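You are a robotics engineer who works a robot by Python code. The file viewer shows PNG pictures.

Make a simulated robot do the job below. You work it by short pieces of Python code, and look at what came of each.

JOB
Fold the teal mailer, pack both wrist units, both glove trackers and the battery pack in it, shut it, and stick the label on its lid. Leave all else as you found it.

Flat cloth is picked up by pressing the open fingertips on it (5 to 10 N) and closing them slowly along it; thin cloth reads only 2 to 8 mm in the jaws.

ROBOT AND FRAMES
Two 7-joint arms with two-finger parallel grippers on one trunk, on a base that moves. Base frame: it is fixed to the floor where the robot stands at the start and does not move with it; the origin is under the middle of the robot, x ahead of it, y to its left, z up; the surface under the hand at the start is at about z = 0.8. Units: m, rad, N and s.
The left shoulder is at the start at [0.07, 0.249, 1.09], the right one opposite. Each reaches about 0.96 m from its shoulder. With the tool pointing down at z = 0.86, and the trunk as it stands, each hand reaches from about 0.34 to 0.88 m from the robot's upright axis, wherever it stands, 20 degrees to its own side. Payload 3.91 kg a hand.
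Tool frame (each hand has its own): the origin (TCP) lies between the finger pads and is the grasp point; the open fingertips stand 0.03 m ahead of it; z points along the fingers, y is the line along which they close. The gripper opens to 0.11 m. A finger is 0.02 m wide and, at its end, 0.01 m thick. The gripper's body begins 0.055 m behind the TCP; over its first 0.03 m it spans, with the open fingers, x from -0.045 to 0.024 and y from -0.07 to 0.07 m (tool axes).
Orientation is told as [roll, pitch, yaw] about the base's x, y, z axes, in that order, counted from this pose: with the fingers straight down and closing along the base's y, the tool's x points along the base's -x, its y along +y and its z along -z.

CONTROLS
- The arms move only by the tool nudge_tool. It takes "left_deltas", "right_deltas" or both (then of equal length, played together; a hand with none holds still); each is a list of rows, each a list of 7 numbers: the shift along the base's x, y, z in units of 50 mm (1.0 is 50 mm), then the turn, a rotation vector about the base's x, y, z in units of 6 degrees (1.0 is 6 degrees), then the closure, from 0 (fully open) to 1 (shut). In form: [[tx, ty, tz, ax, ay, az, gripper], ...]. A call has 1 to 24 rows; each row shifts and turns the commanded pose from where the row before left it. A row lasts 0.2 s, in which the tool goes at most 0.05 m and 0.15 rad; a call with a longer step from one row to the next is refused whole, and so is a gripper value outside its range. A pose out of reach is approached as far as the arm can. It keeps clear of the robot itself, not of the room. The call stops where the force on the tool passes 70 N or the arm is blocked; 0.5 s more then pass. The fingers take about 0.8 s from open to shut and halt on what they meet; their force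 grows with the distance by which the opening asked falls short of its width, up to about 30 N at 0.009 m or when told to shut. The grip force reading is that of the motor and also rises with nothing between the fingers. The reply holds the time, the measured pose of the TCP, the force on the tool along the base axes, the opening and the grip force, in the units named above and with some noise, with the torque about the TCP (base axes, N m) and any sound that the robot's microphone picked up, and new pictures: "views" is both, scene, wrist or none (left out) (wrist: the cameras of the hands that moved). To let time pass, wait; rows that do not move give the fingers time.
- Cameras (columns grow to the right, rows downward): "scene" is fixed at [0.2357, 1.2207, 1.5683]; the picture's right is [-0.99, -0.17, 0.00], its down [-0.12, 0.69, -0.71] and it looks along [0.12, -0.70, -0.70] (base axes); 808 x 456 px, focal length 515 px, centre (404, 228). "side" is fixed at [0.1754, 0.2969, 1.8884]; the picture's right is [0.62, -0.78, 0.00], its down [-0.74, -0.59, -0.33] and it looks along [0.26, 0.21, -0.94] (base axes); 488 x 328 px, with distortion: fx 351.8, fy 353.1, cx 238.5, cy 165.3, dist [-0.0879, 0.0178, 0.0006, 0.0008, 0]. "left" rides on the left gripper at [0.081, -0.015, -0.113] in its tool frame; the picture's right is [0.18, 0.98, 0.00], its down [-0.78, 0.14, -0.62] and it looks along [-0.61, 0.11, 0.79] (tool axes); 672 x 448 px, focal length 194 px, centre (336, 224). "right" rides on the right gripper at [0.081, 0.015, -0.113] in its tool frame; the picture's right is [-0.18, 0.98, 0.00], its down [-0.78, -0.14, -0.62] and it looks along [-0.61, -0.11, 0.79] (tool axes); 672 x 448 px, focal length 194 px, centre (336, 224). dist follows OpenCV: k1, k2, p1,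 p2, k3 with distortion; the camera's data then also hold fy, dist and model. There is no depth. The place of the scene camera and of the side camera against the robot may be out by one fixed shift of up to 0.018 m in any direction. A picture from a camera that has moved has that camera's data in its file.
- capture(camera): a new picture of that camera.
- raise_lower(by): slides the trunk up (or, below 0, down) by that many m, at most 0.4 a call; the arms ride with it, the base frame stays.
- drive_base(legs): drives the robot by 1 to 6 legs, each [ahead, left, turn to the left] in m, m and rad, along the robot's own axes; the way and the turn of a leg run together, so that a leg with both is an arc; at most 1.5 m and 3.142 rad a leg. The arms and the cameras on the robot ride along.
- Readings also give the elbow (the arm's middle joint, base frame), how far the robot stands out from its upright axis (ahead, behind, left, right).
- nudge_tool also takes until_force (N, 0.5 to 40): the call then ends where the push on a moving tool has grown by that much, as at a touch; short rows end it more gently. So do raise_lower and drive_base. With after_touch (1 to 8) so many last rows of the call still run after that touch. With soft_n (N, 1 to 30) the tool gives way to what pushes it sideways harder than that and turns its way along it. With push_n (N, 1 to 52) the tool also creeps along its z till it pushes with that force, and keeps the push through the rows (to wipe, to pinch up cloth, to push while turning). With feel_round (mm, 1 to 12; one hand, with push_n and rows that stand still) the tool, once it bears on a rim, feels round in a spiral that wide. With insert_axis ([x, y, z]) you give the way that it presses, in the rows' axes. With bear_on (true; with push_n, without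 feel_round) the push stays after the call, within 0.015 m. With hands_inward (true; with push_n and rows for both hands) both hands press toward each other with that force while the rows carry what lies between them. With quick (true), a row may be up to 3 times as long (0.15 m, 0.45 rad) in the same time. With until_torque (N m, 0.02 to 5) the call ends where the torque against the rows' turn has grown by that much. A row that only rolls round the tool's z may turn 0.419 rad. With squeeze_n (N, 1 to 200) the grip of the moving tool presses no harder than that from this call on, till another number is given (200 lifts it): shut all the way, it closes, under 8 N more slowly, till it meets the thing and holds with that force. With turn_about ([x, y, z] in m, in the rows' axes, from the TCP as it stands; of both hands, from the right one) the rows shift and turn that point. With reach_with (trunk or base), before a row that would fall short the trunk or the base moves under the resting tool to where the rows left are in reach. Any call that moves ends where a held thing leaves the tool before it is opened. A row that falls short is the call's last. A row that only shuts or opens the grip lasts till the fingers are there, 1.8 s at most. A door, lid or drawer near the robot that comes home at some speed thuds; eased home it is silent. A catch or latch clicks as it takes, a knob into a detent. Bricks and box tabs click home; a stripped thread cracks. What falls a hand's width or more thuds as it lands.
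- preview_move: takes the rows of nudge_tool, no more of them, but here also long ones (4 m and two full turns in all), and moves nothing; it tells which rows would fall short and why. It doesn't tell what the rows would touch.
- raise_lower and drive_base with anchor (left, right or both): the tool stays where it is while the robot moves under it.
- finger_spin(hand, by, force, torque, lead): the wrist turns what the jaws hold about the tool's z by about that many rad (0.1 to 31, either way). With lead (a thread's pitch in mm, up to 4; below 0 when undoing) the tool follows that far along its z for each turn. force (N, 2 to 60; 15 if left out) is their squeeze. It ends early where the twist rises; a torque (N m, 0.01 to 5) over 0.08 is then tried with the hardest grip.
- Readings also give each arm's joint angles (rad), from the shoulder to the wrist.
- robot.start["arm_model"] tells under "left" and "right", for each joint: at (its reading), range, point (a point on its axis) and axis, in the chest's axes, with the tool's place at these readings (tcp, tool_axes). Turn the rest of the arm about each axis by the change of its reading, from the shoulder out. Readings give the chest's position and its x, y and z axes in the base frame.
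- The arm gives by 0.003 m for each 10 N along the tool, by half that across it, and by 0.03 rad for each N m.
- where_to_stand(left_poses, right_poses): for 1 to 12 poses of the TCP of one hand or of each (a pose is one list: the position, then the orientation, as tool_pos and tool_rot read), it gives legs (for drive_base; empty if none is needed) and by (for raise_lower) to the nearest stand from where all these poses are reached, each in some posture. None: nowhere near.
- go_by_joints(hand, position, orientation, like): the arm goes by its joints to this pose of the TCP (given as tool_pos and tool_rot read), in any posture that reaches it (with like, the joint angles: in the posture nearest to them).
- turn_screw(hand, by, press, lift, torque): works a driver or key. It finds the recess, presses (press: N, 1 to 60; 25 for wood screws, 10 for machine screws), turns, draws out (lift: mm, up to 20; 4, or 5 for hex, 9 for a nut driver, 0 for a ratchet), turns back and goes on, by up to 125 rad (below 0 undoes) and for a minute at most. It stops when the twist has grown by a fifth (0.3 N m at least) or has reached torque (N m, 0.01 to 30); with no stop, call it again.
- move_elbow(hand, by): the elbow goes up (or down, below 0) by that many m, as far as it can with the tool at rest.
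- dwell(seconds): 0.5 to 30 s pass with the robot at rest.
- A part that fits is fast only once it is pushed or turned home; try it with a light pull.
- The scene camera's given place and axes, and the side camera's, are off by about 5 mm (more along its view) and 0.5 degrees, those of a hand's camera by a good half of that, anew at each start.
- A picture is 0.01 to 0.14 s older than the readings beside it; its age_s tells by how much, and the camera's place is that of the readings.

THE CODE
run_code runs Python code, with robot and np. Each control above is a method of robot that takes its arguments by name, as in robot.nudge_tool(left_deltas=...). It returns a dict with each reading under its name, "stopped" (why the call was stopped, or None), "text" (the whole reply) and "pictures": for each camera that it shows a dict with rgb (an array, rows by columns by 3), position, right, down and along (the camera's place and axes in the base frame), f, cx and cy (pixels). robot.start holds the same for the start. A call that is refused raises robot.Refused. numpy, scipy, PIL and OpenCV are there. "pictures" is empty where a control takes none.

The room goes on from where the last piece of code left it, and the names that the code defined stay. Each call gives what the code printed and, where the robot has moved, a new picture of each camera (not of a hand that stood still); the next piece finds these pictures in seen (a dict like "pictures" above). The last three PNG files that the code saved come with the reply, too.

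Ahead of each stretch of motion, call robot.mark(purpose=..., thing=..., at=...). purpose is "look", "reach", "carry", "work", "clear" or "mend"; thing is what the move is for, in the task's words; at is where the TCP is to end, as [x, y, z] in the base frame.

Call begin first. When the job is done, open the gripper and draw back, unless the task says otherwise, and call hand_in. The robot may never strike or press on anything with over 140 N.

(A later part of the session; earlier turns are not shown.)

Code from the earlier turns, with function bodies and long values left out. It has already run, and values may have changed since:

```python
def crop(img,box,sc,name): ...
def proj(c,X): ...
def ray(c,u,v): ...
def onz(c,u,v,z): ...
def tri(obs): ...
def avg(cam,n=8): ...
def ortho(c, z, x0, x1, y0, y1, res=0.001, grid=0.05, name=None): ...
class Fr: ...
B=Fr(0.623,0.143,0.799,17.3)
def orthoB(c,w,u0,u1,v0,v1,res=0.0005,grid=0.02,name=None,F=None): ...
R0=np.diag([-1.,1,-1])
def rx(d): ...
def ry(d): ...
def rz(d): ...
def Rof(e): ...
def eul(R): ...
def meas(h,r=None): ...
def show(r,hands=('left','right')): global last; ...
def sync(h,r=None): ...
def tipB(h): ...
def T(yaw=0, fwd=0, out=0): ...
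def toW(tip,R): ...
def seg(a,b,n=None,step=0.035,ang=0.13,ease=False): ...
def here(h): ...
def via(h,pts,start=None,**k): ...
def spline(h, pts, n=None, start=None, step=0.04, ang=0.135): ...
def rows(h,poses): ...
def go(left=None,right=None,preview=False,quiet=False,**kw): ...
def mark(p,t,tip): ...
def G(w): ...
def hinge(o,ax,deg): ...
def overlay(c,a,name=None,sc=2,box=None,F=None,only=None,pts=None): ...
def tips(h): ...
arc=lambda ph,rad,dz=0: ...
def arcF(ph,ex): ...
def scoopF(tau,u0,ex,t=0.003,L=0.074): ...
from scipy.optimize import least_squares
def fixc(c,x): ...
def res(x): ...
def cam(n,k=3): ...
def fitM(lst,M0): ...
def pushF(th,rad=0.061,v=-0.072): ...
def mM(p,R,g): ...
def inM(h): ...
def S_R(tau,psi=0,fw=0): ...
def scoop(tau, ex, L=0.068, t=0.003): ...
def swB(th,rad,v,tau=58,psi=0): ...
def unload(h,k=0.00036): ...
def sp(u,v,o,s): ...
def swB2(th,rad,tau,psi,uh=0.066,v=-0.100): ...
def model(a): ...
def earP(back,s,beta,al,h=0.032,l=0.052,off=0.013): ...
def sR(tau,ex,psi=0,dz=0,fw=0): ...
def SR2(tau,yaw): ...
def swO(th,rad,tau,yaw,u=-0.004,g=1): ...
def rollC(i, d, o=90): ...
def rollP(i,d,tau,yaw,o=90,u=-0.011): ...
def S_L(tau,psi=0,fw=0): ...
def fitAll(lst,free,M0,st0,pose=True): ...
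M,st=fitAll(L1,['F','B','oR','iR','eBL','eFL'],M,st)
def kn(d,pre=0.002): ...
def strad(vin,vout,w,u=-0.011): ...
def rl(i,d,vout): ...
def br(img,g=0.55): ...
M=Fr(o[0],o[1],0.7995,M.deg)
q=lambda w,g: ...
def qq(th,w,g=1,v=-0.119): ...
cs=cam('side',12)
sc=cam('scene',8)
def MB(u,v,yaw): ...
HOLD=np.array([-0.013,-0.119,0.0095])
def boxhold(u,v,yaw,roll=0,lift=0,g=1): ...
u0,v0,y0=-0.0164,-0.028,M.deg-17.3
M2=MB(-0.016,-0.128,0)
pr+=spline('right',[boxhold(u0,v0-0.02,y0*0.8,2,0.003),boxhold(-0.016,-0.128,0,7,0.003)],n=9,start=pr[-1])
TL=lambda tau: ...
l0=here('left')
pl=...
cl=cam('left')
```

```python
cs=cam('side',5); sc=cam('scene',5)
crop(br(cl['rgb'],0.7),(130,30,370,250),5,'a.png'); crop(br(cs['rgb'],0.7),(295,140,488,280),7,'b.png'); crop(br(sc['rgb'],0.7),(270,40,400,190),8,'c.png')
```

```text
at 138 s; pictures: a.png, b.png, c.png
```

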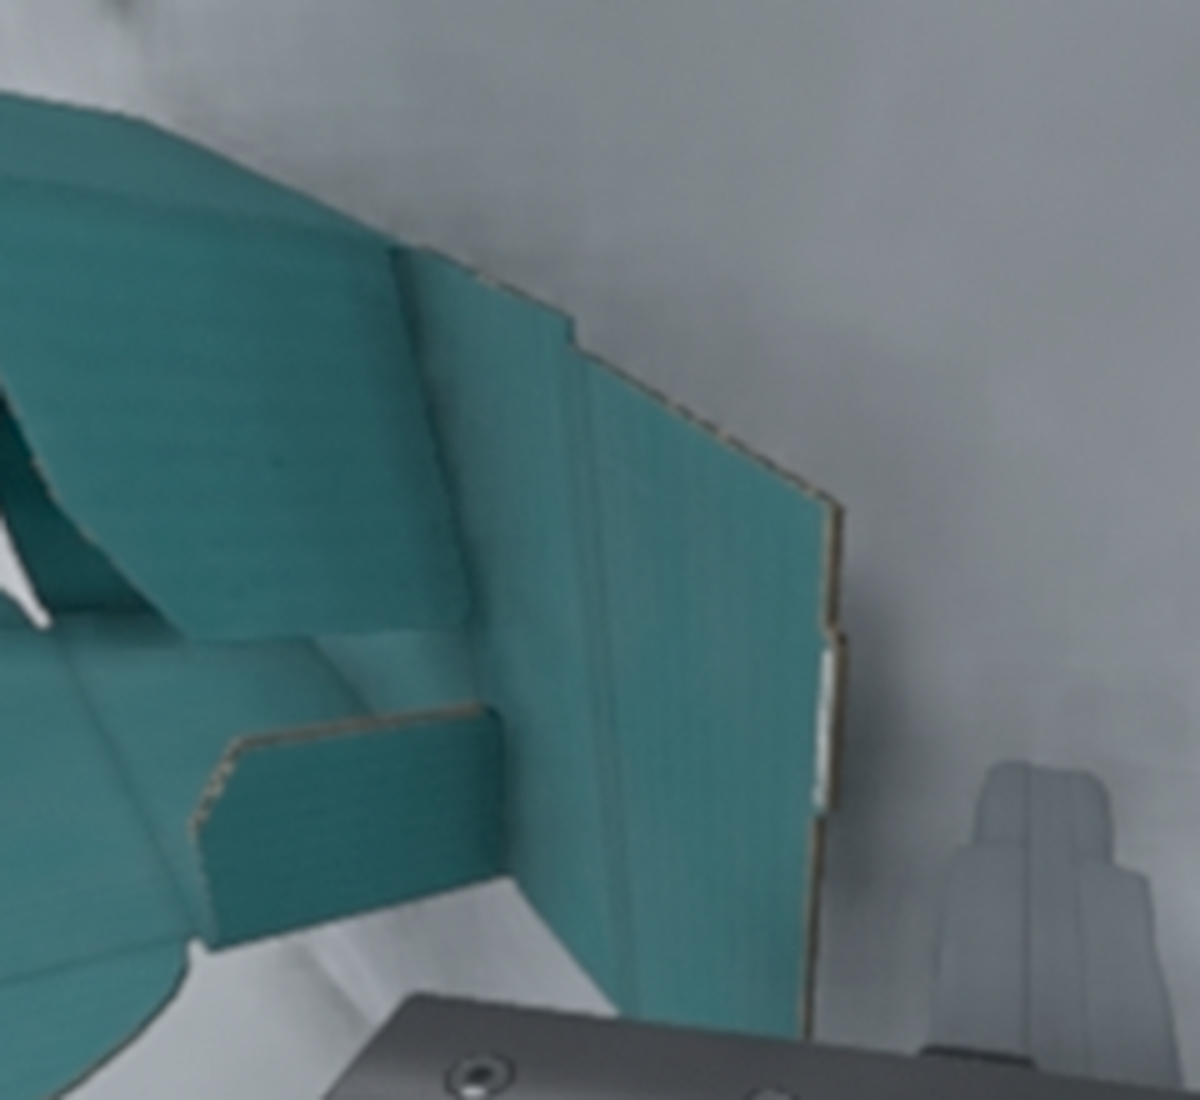

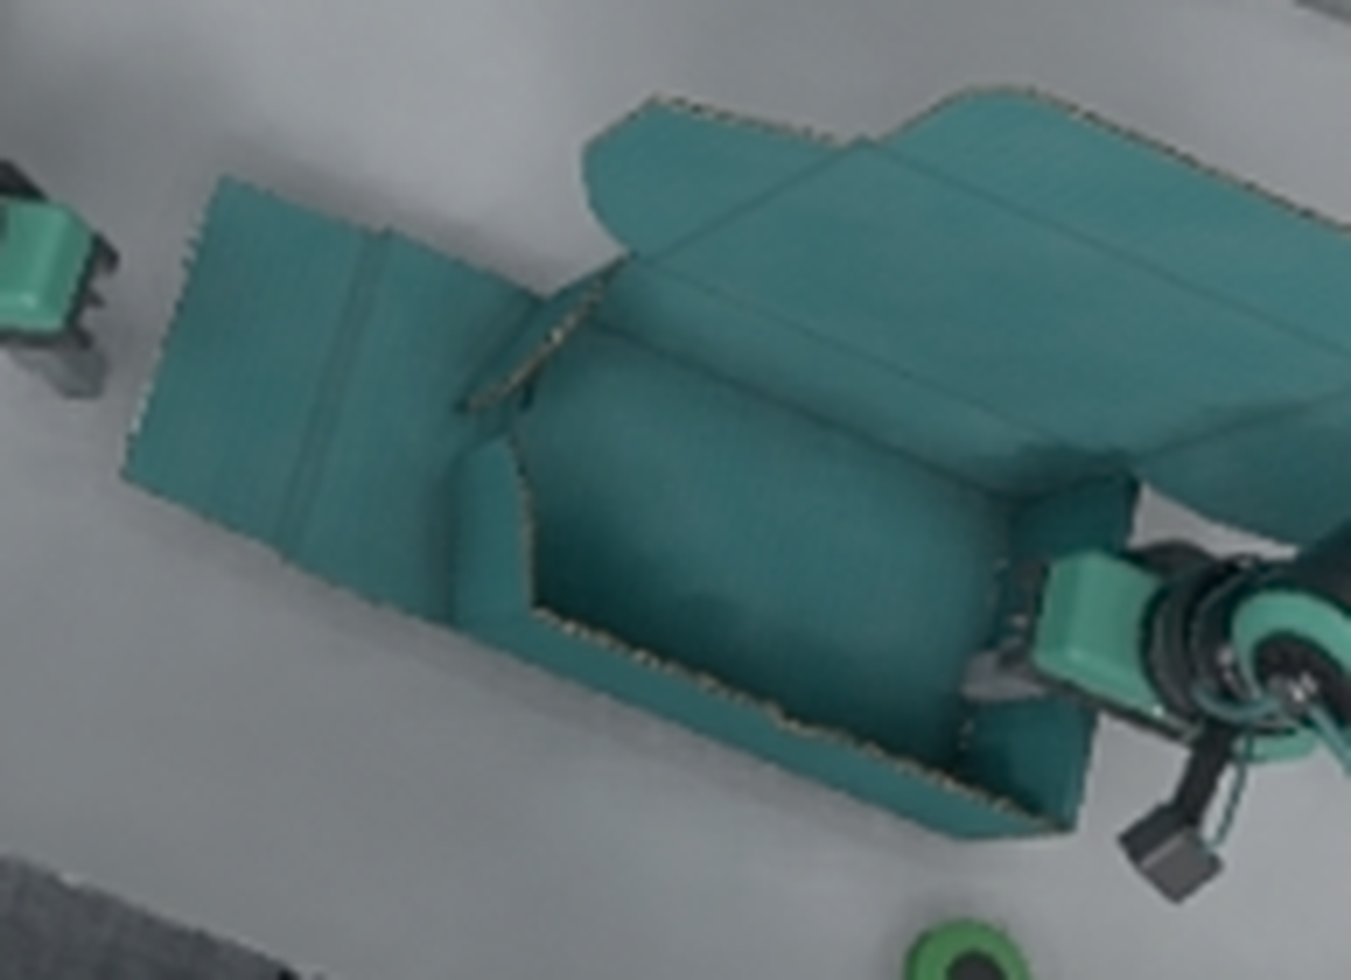

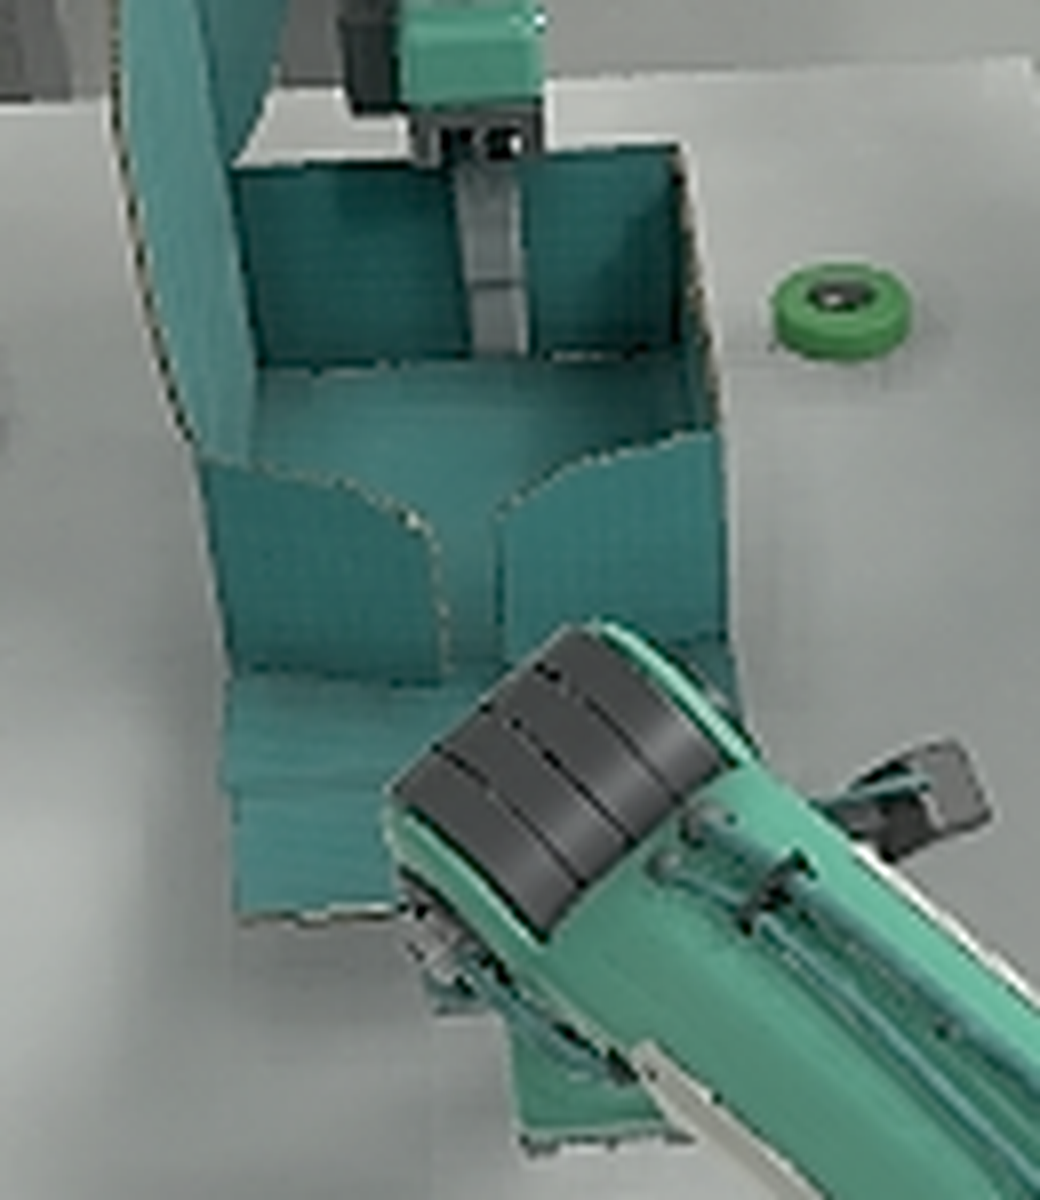

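```python
X,e=tri([(cl,130+837/5,30+506/5),(cs,295+122/7,140+474/7)]); print(B.b(X),e)
X,e=tri([(sc,270+236/8,40+918/8),(cs,295+224/7,140+176/7)]); print(B.b(X),e)
X,e=tri([(cl,130+570/5,30+318/5),(cs,295+278/7,140+555/7)]); print('LOf',B.b(X),e)
X,e=tri([(cl,130+420/5,30+247/5),(cs,295+452/7,140+627/7)]); print('FL',B.b(X),e)
X,e=tri([(cl,130+512/5,30+877/5),(cs,295+545/7,140+297/7),(sc,270+230/8,40+675/8)]); print('BL',B.b(X),e)
X,e=tri([(cl,130+210/5,30+948/5),(cs,295+628/7,140+256/7),(sc,270+200/8,40+458/8)]); print('BLtop',B.b(X),e)
X,e=tri([(cs,295+535/7,140+608/7),(sc,270+718/8,40+430/8)]); print('FLtop',B.b(X),e)
```

```text
[-0.0894  0.1482  0.0515] [array([-0.1,  0.5]), array([-0.1,  0.1])]
[0.0572 0.1466 0.0515] [array([ 0., -0.]), array([-0.,  0.])]
LOf [-0.0971  0.0739  0.0452] [array([-0.2,  1. ]), array([-0.1,  0.3])]
FL [-0.0957 -0.009   0.0309] [array([-0.1,  0.9]), array([-0.1,  0.3])]
BL [ 0.0634 -0.0095  0.0331] [array([-0.2,  0.4]), array([0. , 0.2]), array([0. , 0.2])]
BLtop [ 0.0628 -0.0184  0.1071] [array([0.2, 0.1]), array([-0. ,  0.1]), array([-0. , -0.1])]
FLtop [-0.097  -0.0185  0.1059] [array([-0.3,  0.3]), array([-0.4, -0.2])]
at 138 s; pictures: none, as the robot has not moved
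```

```python
M=M2
UL=-0.014
def cornerL(c,tau,width=0.0):
    # pose whose inner finger's inner tip corner is at c=(v,w) in M
    a=np.radians(tau); k=0.01+width/2
    return mM((UL,c[0]+k*np.cos(a),c[1]-k*np.sin(a)),TL(tau),G(width))
def swL(th,tau,s,roll=0):
    t=np.radians(th); a=np.radians(tau); rr=np.radians(roll)
    H=np.array([-0.1245+0.2475*np.cos(rr),0.0015+0.2475*np.sin(rr)+0.0004*roll])
    d=np.array([np.cos(t),np.sin(t)]); n=np.array([np.sin(t),-np.cos(t)])
    if th<90-tau: c=H+0.155*d+0.0015*n-s*np.array([np.sin(a),np.cos(a)])
    else: c=H+(0.155-s)*d+0.0015*n
    return cornerL(c,tau)
print(swL(7,40,0.022,7)[0],swL(20,40,0.022,5)[0])
pl=via('left',[(np.array([-0.036,0.160,0.016]),TL(40),1,1),(np.array([-0.030,0.1405,0.016]),TL(40),1,2)])
seq=[(8,40,.022,7),(14,40,.022,5.5),(22,40,.022,3.5),(31,40,.022,1.5),(40,40,.022,0),(49,40,.022,0),(58,36,.021,0),(67,31,.020,0),(76,25,.019,0),(85,19,.018,0),(92,14,.018,0)]
pl+=[swL(*s_) for s_ in seq]
h0=here('right')
pr=[h0]*3+[boxhold(-0.016,-0.128,0,s_[3],0.003*s_[3]/7) for s_ in seq[:5]]+[boxhold(-0.016,-0.128,0,-0.3,-0.002),boxhold(-0.016,-0.128,0,-0.5,-0.004)]
mark('work','left side wall of the mailer',pl[-1][0])
r=go(left=pl,right=pr,preview=True)
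if 'every row' in r['text']:
    r=go(left=pl,right=pr)
    cl=cam('left'); st.update(oL=90,iL=10,eFL=90,eBL=90,F=89,B=89)
    overlay(cl,st,'a.png',2,F=M,only=['oL','iL','F','B','floor'])
```

```text
[-0.03    0.1407  0.0291] [-0.03    0.1337  0.0539]
14 rows; every row is in reach
t 141.6 stopped: None
  left tip [-0.0308  0.0017  0.1354] rpy [-13.6   0.1   0.1] F [-0.9  0.9 -0.4] T [-0.   -0.01 -0.02] w 0.0 22.4 q [ 1.49  0.32 -1.29  1.77  1.58 -1.6   1.43]
  right tip [-0.0296 -0.2467  0.0088] rpy [-0.5 -0.3 -0.4] F [-0.8 -0.4  6. ] T [ 0.11  0.09 -0.03] w 0.0091 30.2 q [ 1.3   1.01 -1.38  1.98 -1.72  1.6  -2.18]
  > left joints allow a turn about the tool's z of: [4.363, -1.571]
  > right joints allow a turn about the tool's z of: [5.236, -0.698]
at 142 s; pictures: scene, right, left, side, a.png
```

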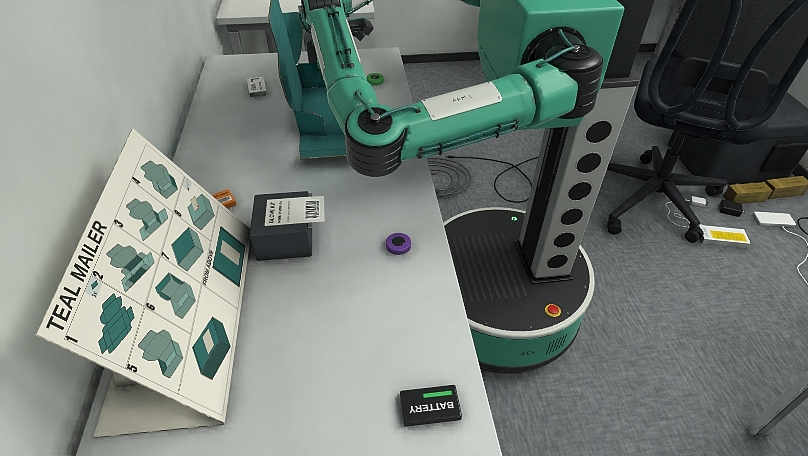

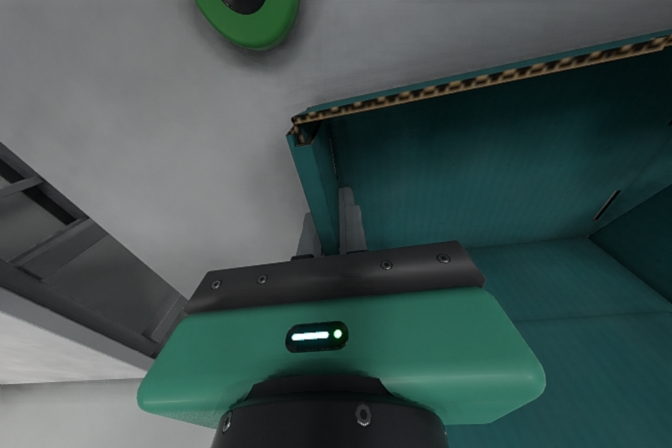

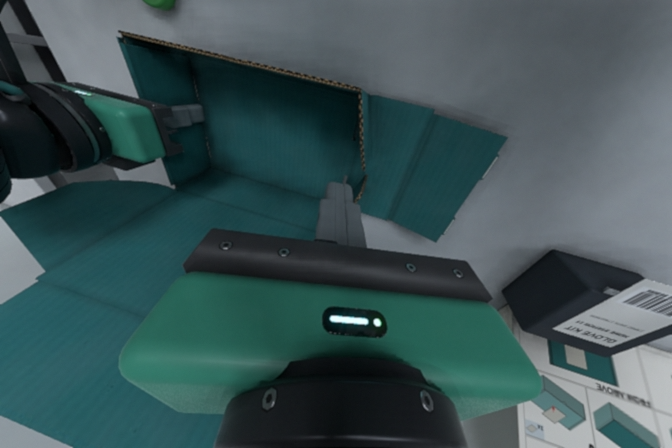

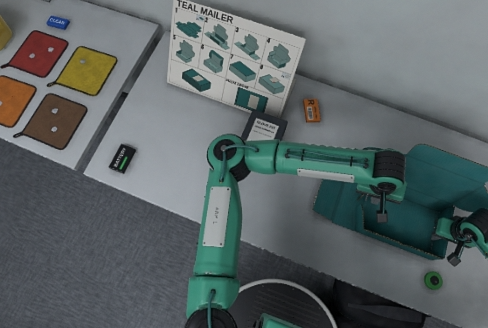

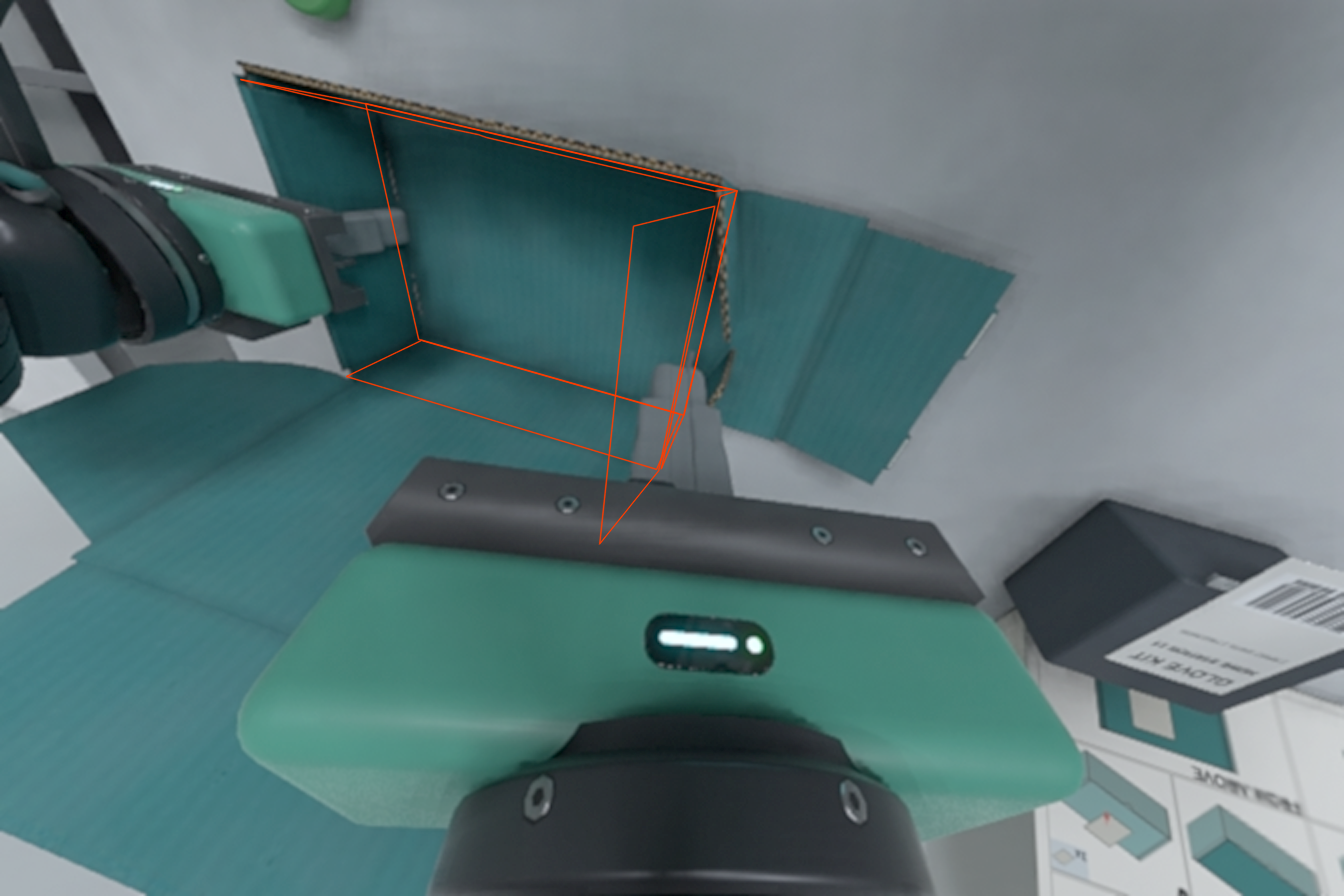

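```python
cs=cam('side',5); sc=cam('scene',5); cr=cam('right')
crop(br(cl['rgb'],0.7),(320,60,530,260),6,'a.png'); crop(br(sc['rgb'],0.7),(270,40,400,190),8,'c.png'); crop(br(cl['rgb'],0.5),(150,40,260,200),8,'b.png')
```

```text
at 142 s; pictures: a.png, c.png, b.png
```

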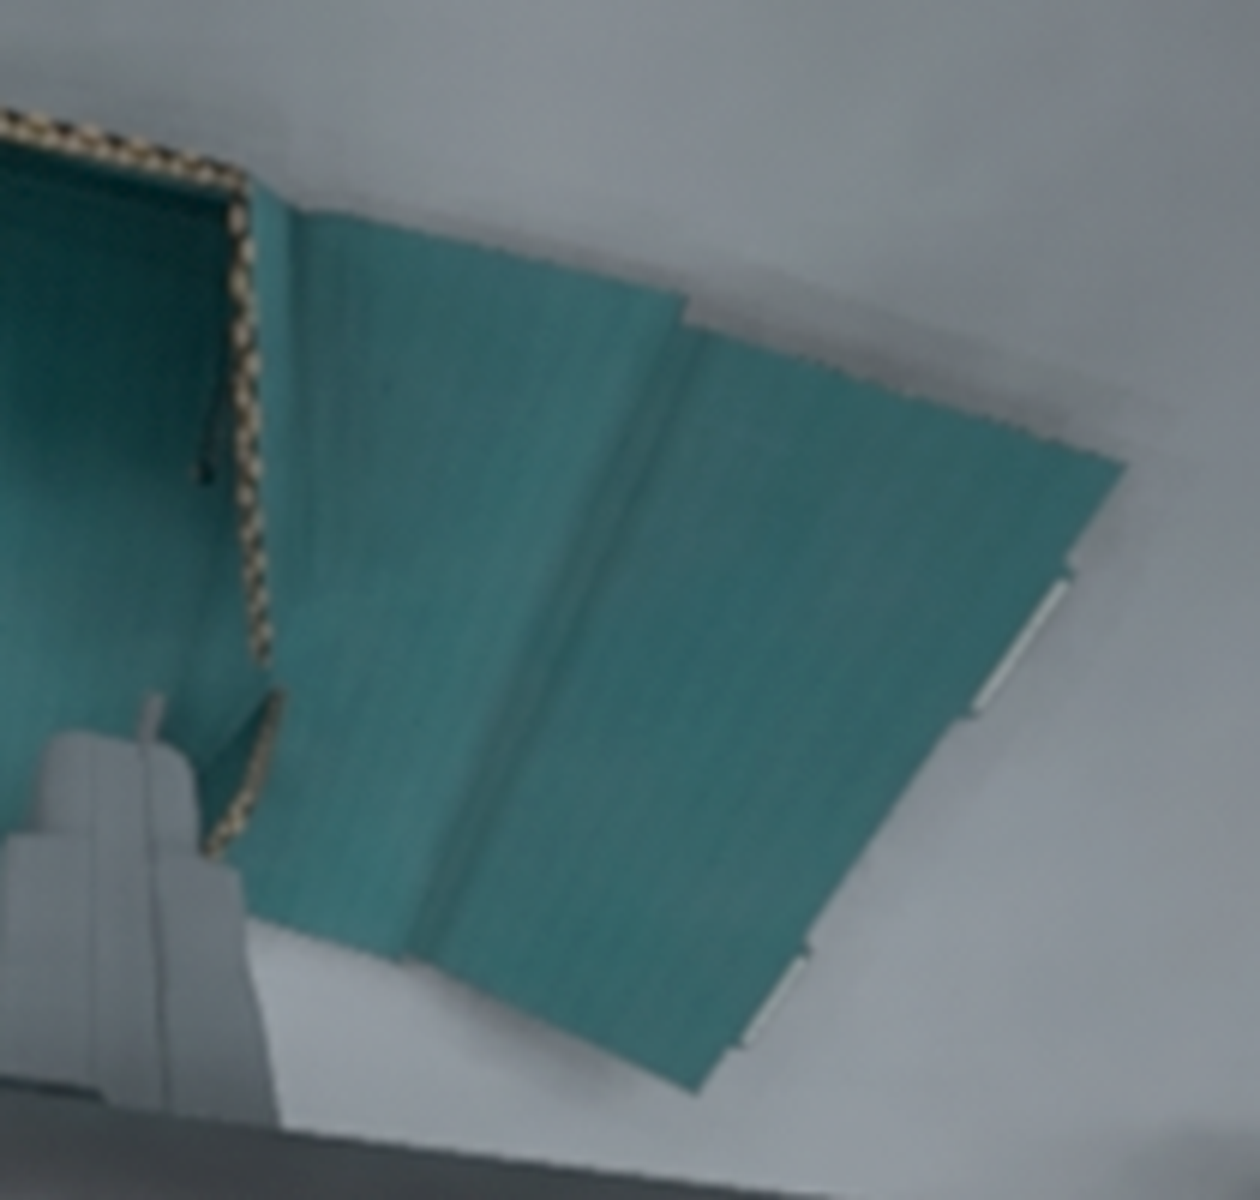

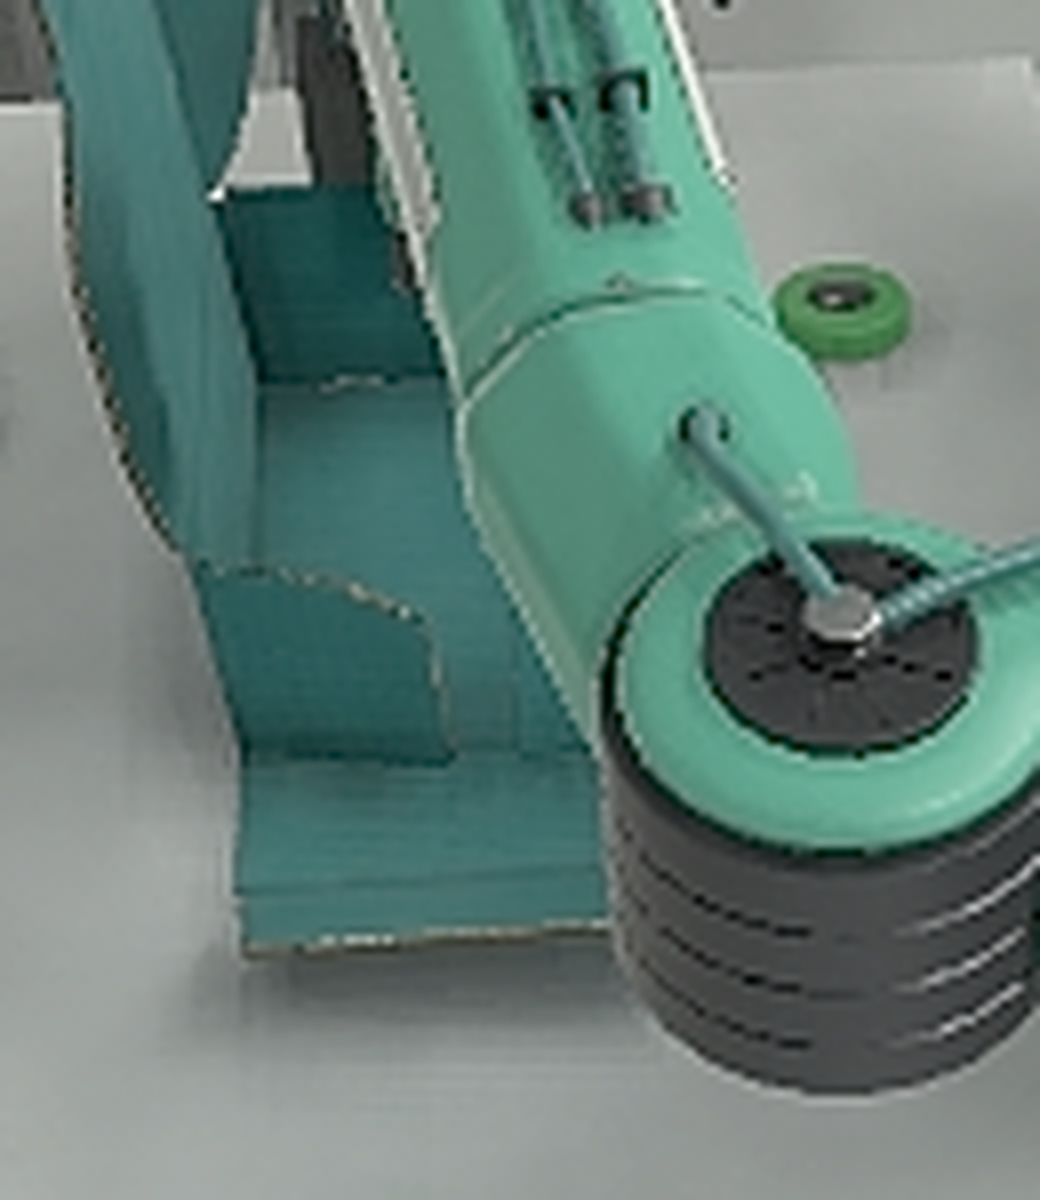

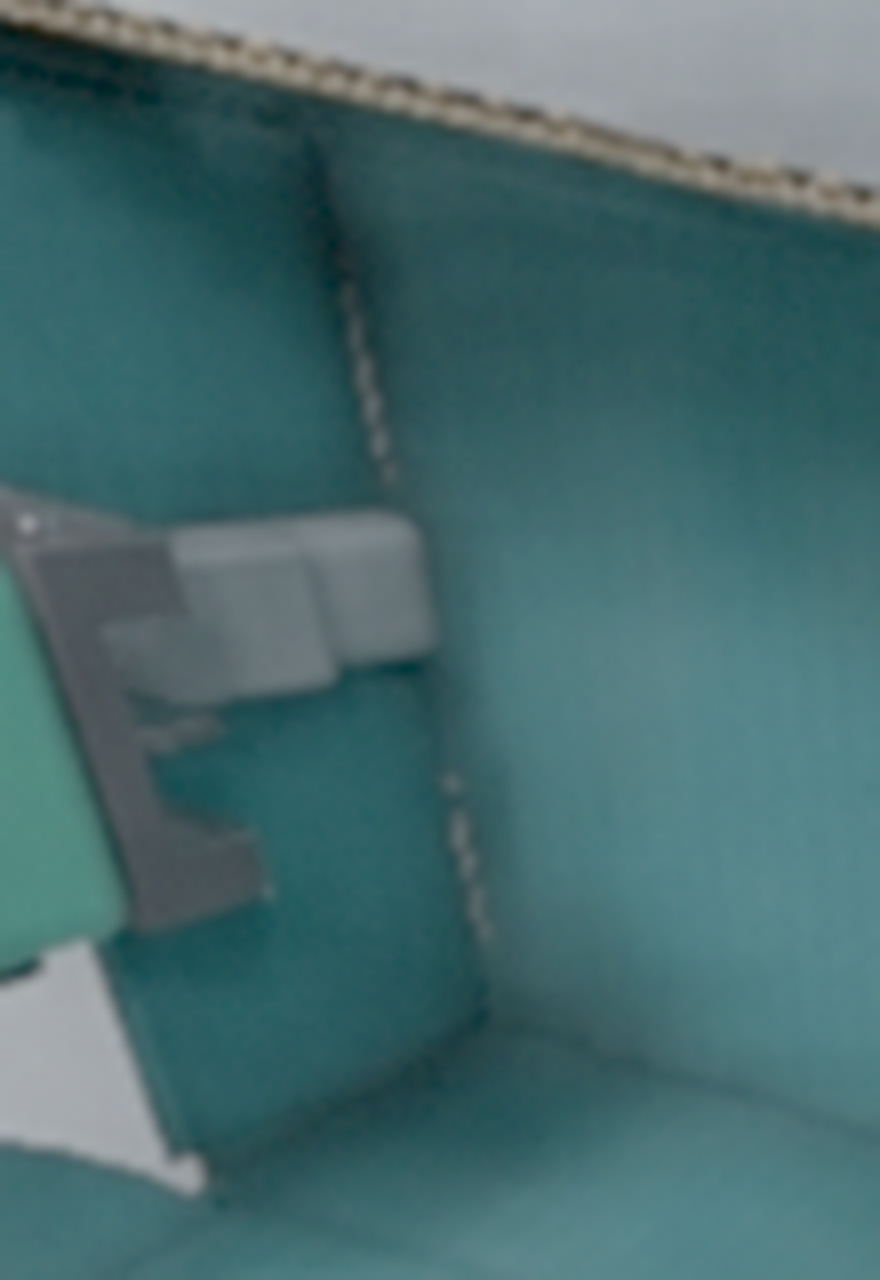

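```python
A=lambda x,y:(320+x/6,60+y/6); C_=lambda x,y:(270+x/8,40+y/8)
lst=[(cl,('oL',1),*A(688,296)),(cl,('iL',1),*A(1128,463)),(cl,('iL',2),*A(697,1093)),(cl,('oL',2),*A(405,963)),(cl,('F',5),*A(238,178)),(cl,('eBL',2),*A(275,692)),(cl,('eFL',2),*A(265,660)),
(sc,('iL',2),*C_(246,952)),(sc,('oL',2),*C_(235,890)),(sc,('eBL',1),*C_(452,762)),(sc,('eBL',2),*C_(428,622)),(sc,('B',2),*C_(192,562)),(cl,('F',1),119,32.5),(cl,('B',1),174.5,188.5)]
Mf,sf=fitAll(lst,['oL','iL','F','B','eFL','eBL'],M,{**st,'oL':5,'iL':20,'eFL':78,'eBL':76})
overlay(cl,sf,'a.png',3,(100,10,560,300),F=Mf,only=['oL','iL','F','B','floor','eFL','eBL','lid'])
```

```text
M [-0.0177 -0.1267] -0.12 {'oL': 1, 'iL': 23, 'F': 86, 'B': 87, 'eFL': 73, 'eBL': 69} [-1.4 -0.1  0.5  0.2  0.6  0.4 -1.3 -0.4  0.7 -0.2 -2.9 15.5  0.   0.4  0.2  0.1  0.8  0.6  1.   1.6  0.9  1.2  1.2 -0.5  0.   0.2 -0.5  0.1]
at 142 s; pictures: a.png
```

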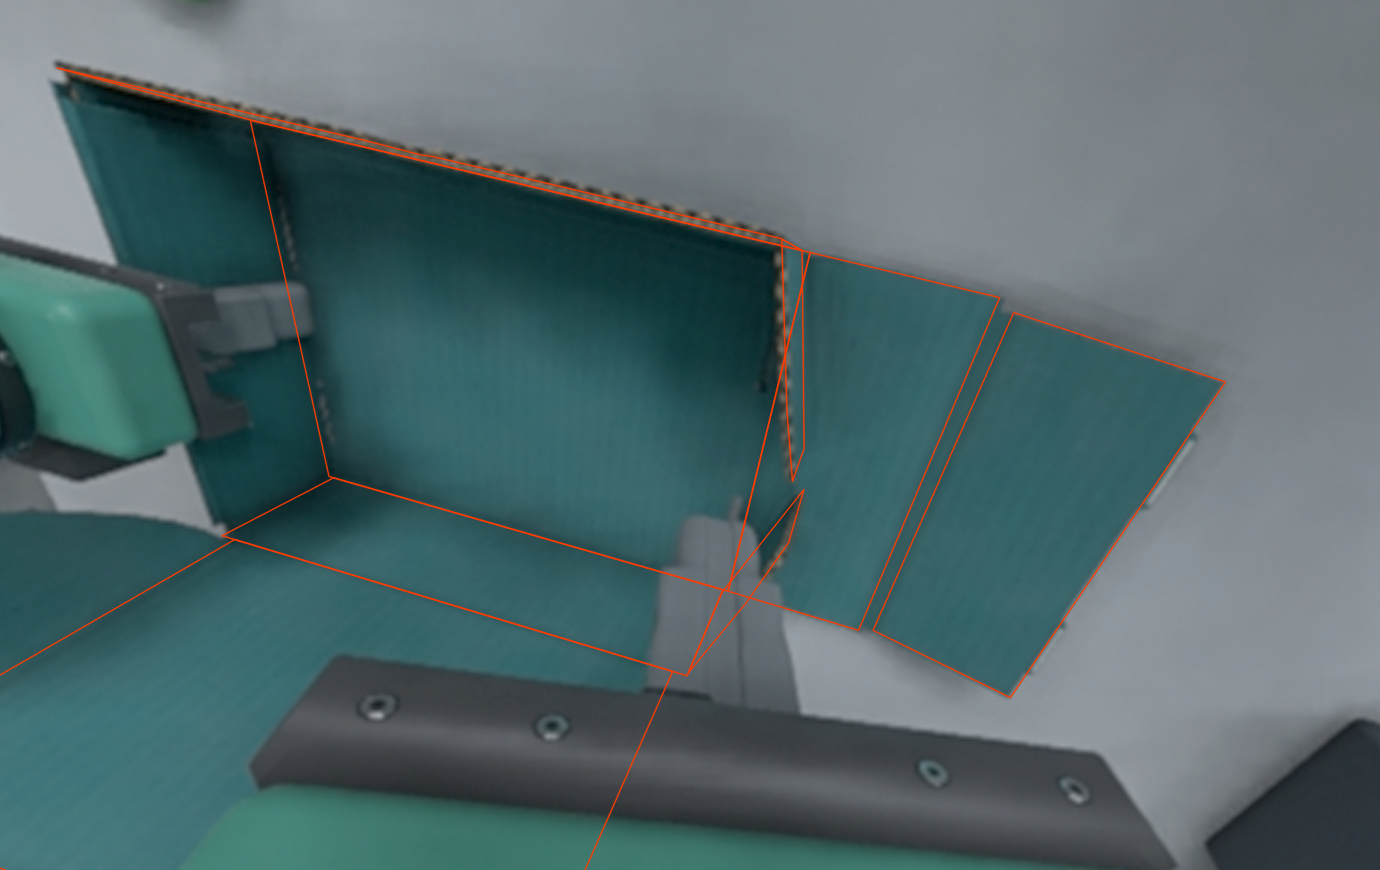

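```python
dr=lambda a:np.array([np.cos(np.radians(a)),np.sin(np.radians(a))])
def rollb(p,roll):
    piv=np.array([-0.1245,0]); c,s=np.cos(np.radians(roll)),np.sin(np.radians(roll))
    return piv+np.array([[c,-s],[s,c]])@(p-piv)+[0,0.003*min(1,max(roll,0)/7)]
def ptL(o,i,d,roll=0,off=0.0015): return rollb(np.array([0.124,0.0015])+0.0745*dr(o)+0.007*dr(o+i/2)+d*dr(o+i)+off*dr(o+i-90),roll)
print('edge',ptL(1,23,0.0765,12),'contact',ptL(1,23,0.008,12))
def cL(v,w,tau,u):
    p=cornerL((v,w),tau); return (p[0]+[u-UL,0,0],p[1],p[2])
c0=ptL(1,23,0.008,12)
pl=spline('left',[cL(0.22,0.125,25,-0.024),cL(0.280,0.075,43,-0.03),cL(0.255,0.060,54,-0.026),cL(0.225,0.066,62,-0.018),cL(c0[0]+0.001,c0[1]-0.006,65,UL)],n=15)
bh=lambda ro:boxhold(-0.016,-0.128,0,ro,0.003*min(1,ro/7))
rolls=[None]*4+[0,3,6,9,11,12]+[12]*5
pr=[here('right') if ro is None else bh(ro) for ro in rolls]
for (p,R,g),ro in zip(pl,rolls):
    ro=ro or 0; m=M.b(B.w(p)); e=ptL(1,23,0.0765,ro); z=R[1:,2]; y=R[1:,1]
    rel=e-m[1:]; k=p[1:]-0.085*z; k2=p[1:]-0.14*z
    print(m.round(3),ro,'edge along',(-rel@z).round(3),'side',(-rel@y).round(3),'outer corners',(k+0.07*y).round(3),(k2+0.07*y).round(3))
r=go(left=pl,right=pr,preview=True)
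```

```text
edge [0.26   0.1195] contact [0.2046 0.0793]
[-0.016  0.152  0.135] 0 edge along -0.063 side -0.147 outer corners [0.115 0.198] [0.131 0.251]
[-0.018  0.174  0.133] 0 edge along -0.062 side -0.128 outer corners [0.139 0.192] [0.156 0.244]
[-0.02   0.194  0.13 ] 0 edge along -0.061 side -0.11 outer corners [0.161 0.185] [0.181 0.237]
[-0.022  0.212  0.126] 0 edge along -0.06 side -0.094 outer corners [0.182 0.177] [0.203 0.228]
[-0.024  0.229  0.121] 0 edge along -0.059 side -0.079 outer corners [0.201 0.169] [0.224 0.219]
[-0.026  0.246  0.112] 3 edge along -0.036 side -0.051 outer corners [0.221 0.153] [0.248 0.201]
[-0.028  0.264  0.099] 6 edge along -0.014 side -0.016 outer corners [0.241 0.132] [0.271 0.178]
[-0.029  0.279  0.084] 9 edge along 0.004 side 0.02 outer corners [0.258 0.109] [0.291 0.153]
[-0.03   0.287  0.071] 11 edge along 0.015 side 0.046 outer corners [0.267 0.089] [0.304 0.13 ]
[-0.03   0.285  0.063] 12 edge along 0.022 side 0.058 outer corners [0.266 0.072] [0.306 0.111]
[-0.028  0.274  0.055] 12 edge along 0.031 side 0.058 outer corners [0.256 0.057] [0.298 0.092]
[-0.026  0.261  0.052] 12 edge along 0.039 side 0.055 outer corners [0.243 0.046] [0.287 0.078]
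[-0.022  0.246  0.054] 12 edge along 0.047 side 0.048 outer corners [0.227 0.04 ] [0.274 0.069]
[-0.018  0.228  0.057] 12 edge along 0.057 side 0.04 outer corners [0.208 0.036] [0.257 0.061]
[-0.014  0.21   0.064] 12 edge along 0.069 side 0.029 outer corners [0.188 0.037] [0.238 0.06 ]
15 rows; every row is in reach
at 142 s; pictures: scene, side
```

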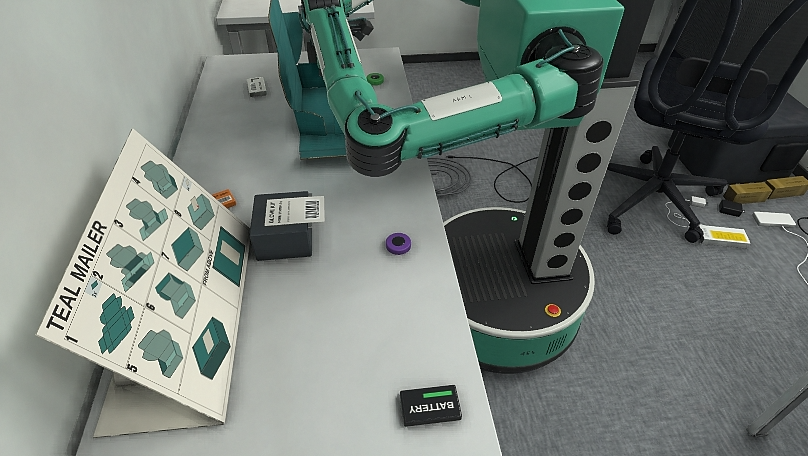

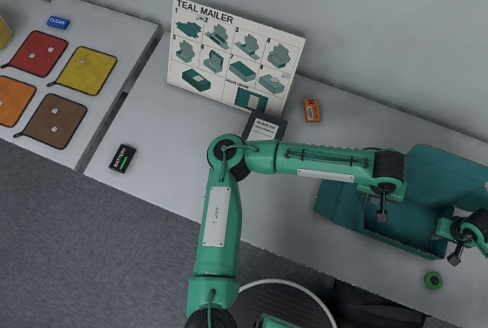

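```python
rolls=[None]*5+[0,3,6,9,11,12]+[12]*4
pr=[here('right') if ro is None else bh(ro) for ro in rolls]
seq=[(11,9,23,.008,60),(9,18,23,.008,54),(7,27,23,.008,48),(5,36,23,.008,42),(3,45,23,.008,35)]
pl2=[cornerL(ptL(o_,i_,d_,ro),ta) for ro,o_,i_,d_,ta in seq]
mark('mend','left side wall of the mailer',pl2[-1][0])
r=go(left=pl+pl2,right=pr+[bh(s_[0]) for s_ in seq])
cl=cam('left'); crop(br(cl['rgb'],0.7),(100,10,500,290),3,'a.png')
```

```text
t 146.0 stopped: None
  left tip [-0.0285  0.0644  0.0778] rpy [-34.3   0.3   0.1] F [-0.9  5.3 -1.7] T [ 0.12 -0.01 -0.03] w 0.0 22.1 q [ 1.23  0.65 -1.22  1.94  1.57 -1.23  1.21]
  right tip [-0.0296 -0.2498  0.0134] rpy [ 4.3 -0.2 -0.5] F [ 1.  -4.3 -0.2] T [0.46 0.03 0.01] w 0.0092 29.9 q [ 1.27  1.05 -1.35  1.97 -1.68  1.53 -2.23]
  > left joints allow a turn about the tool's z of: [4.189, -1.745]
  > right joints allow a turn about the tool's z of: [5.236, -0.698]
at 146 s; pictures: scene, right, left, side, a.png
```

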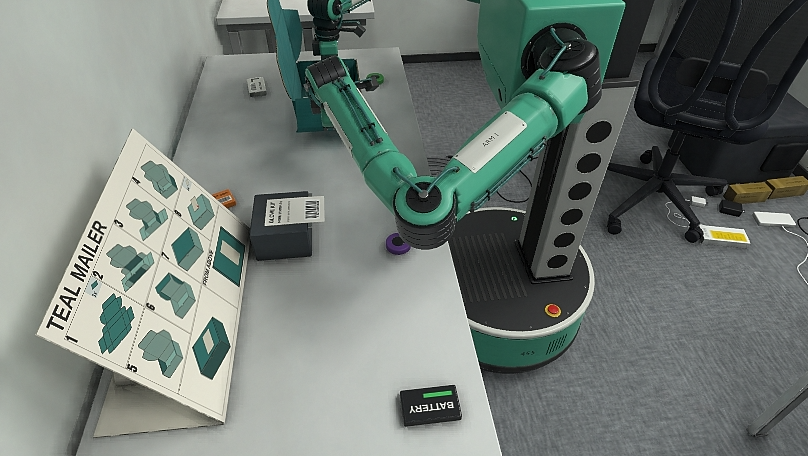

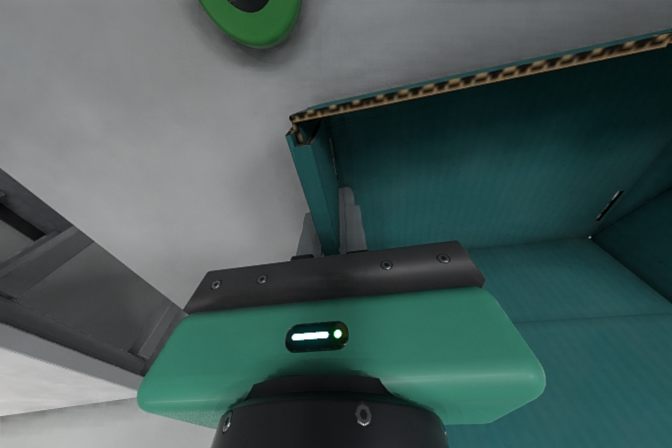

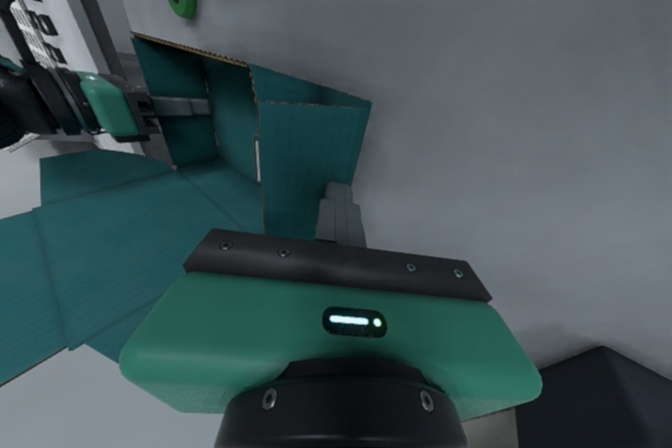

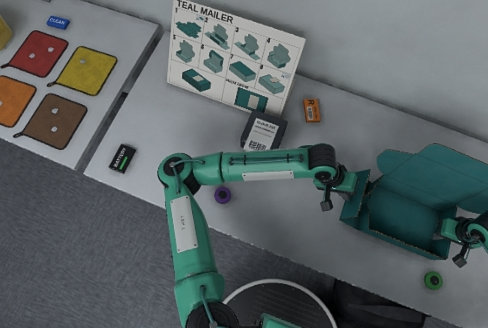

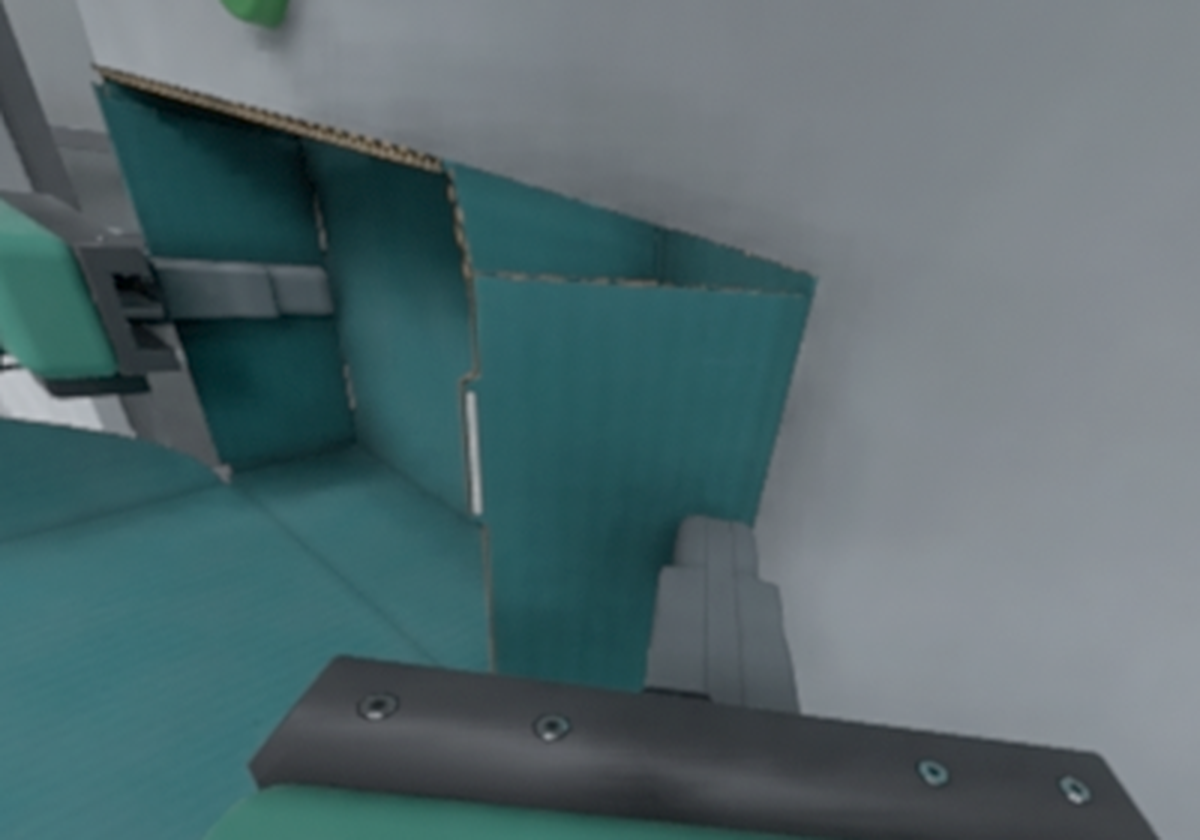

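```python
cs=cam('side',5); sc=cam('scene',5); cr=cam('right')
crop(br(cs['rgb'],0.7),(315,140,470,280),8,'b.png'); crop(br(cr['rgb'],0.5),(540,130,672,330),6,'c.png')
A=lambda x,y:(100+x/3,10+y/3)
class FrR:
    def __init__(s,F,roll,dv=0,dw=0): s.F=F; s.roll=roll; s.d=np.array([0,dv,dw])
    def w(s,X):
        X=np.array(X,float); piv=np.array([0,-0.1245,0]); return s.F.w((X-piv)@rx(s.roll).T+piv+s.d)
obs=[(cl,('oL',1),*A(817,277)),(cl,('iL',1),*A(474,274)),(cl,('F',5),*A(446,163)),(cl,('F',1),*A(95,67)),(cl,('B',1),*A(228,480)),(cl,('floor',1),*A(668,228)),(cl,('iL',0),*A(802,294))]
def rs(y):
    F=FrR(M,y[0],y[1],y[2]); Pn=model({**st,'oL':y[3],'iL':y[4],'F':y[5],'B':y[6]}); out=[]
    for c,k,u,v in obs: out+=list(proj(c,F.w(Pn[k[0]][k[1]]))[0]-[u,v])
    return np.array(out+[(y[1]+0.001)*500,(y[2]-0.003)*500])
s=least_squares(rs,[4,0,0.003,30,70,85,85],x_scale=[1,.001,.001,1,1,1,1],loss='soft_l1'); print(s.x.round(3),s.fun.round(1))
y=s.x; overlay(cl,{**st,'oL':y[3],'iL':y[4],'F':y[5],'B':y[6],'eFL':75,'eBL':72},'a.png',3,(100,10,500,290),F=FrR(M,*y[:3]),only=['oL','iL','F','B','floor','eFL','eBL'])
print(inM('left')[0])
```

```text
[ 4.381 -0.001  0.003 20.097 92.087 84.932 85.772] [-1.9  0.5  0.1 -0.3  0.2 -0.5 -0.1  1.  -0.2  0.1 -0.4  0.9  0.6  1.2  0.1 -0.1]
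[-0.0125  0.1924  0.0773]
at 146 s; pictures: b.png, c.png, a.png
```

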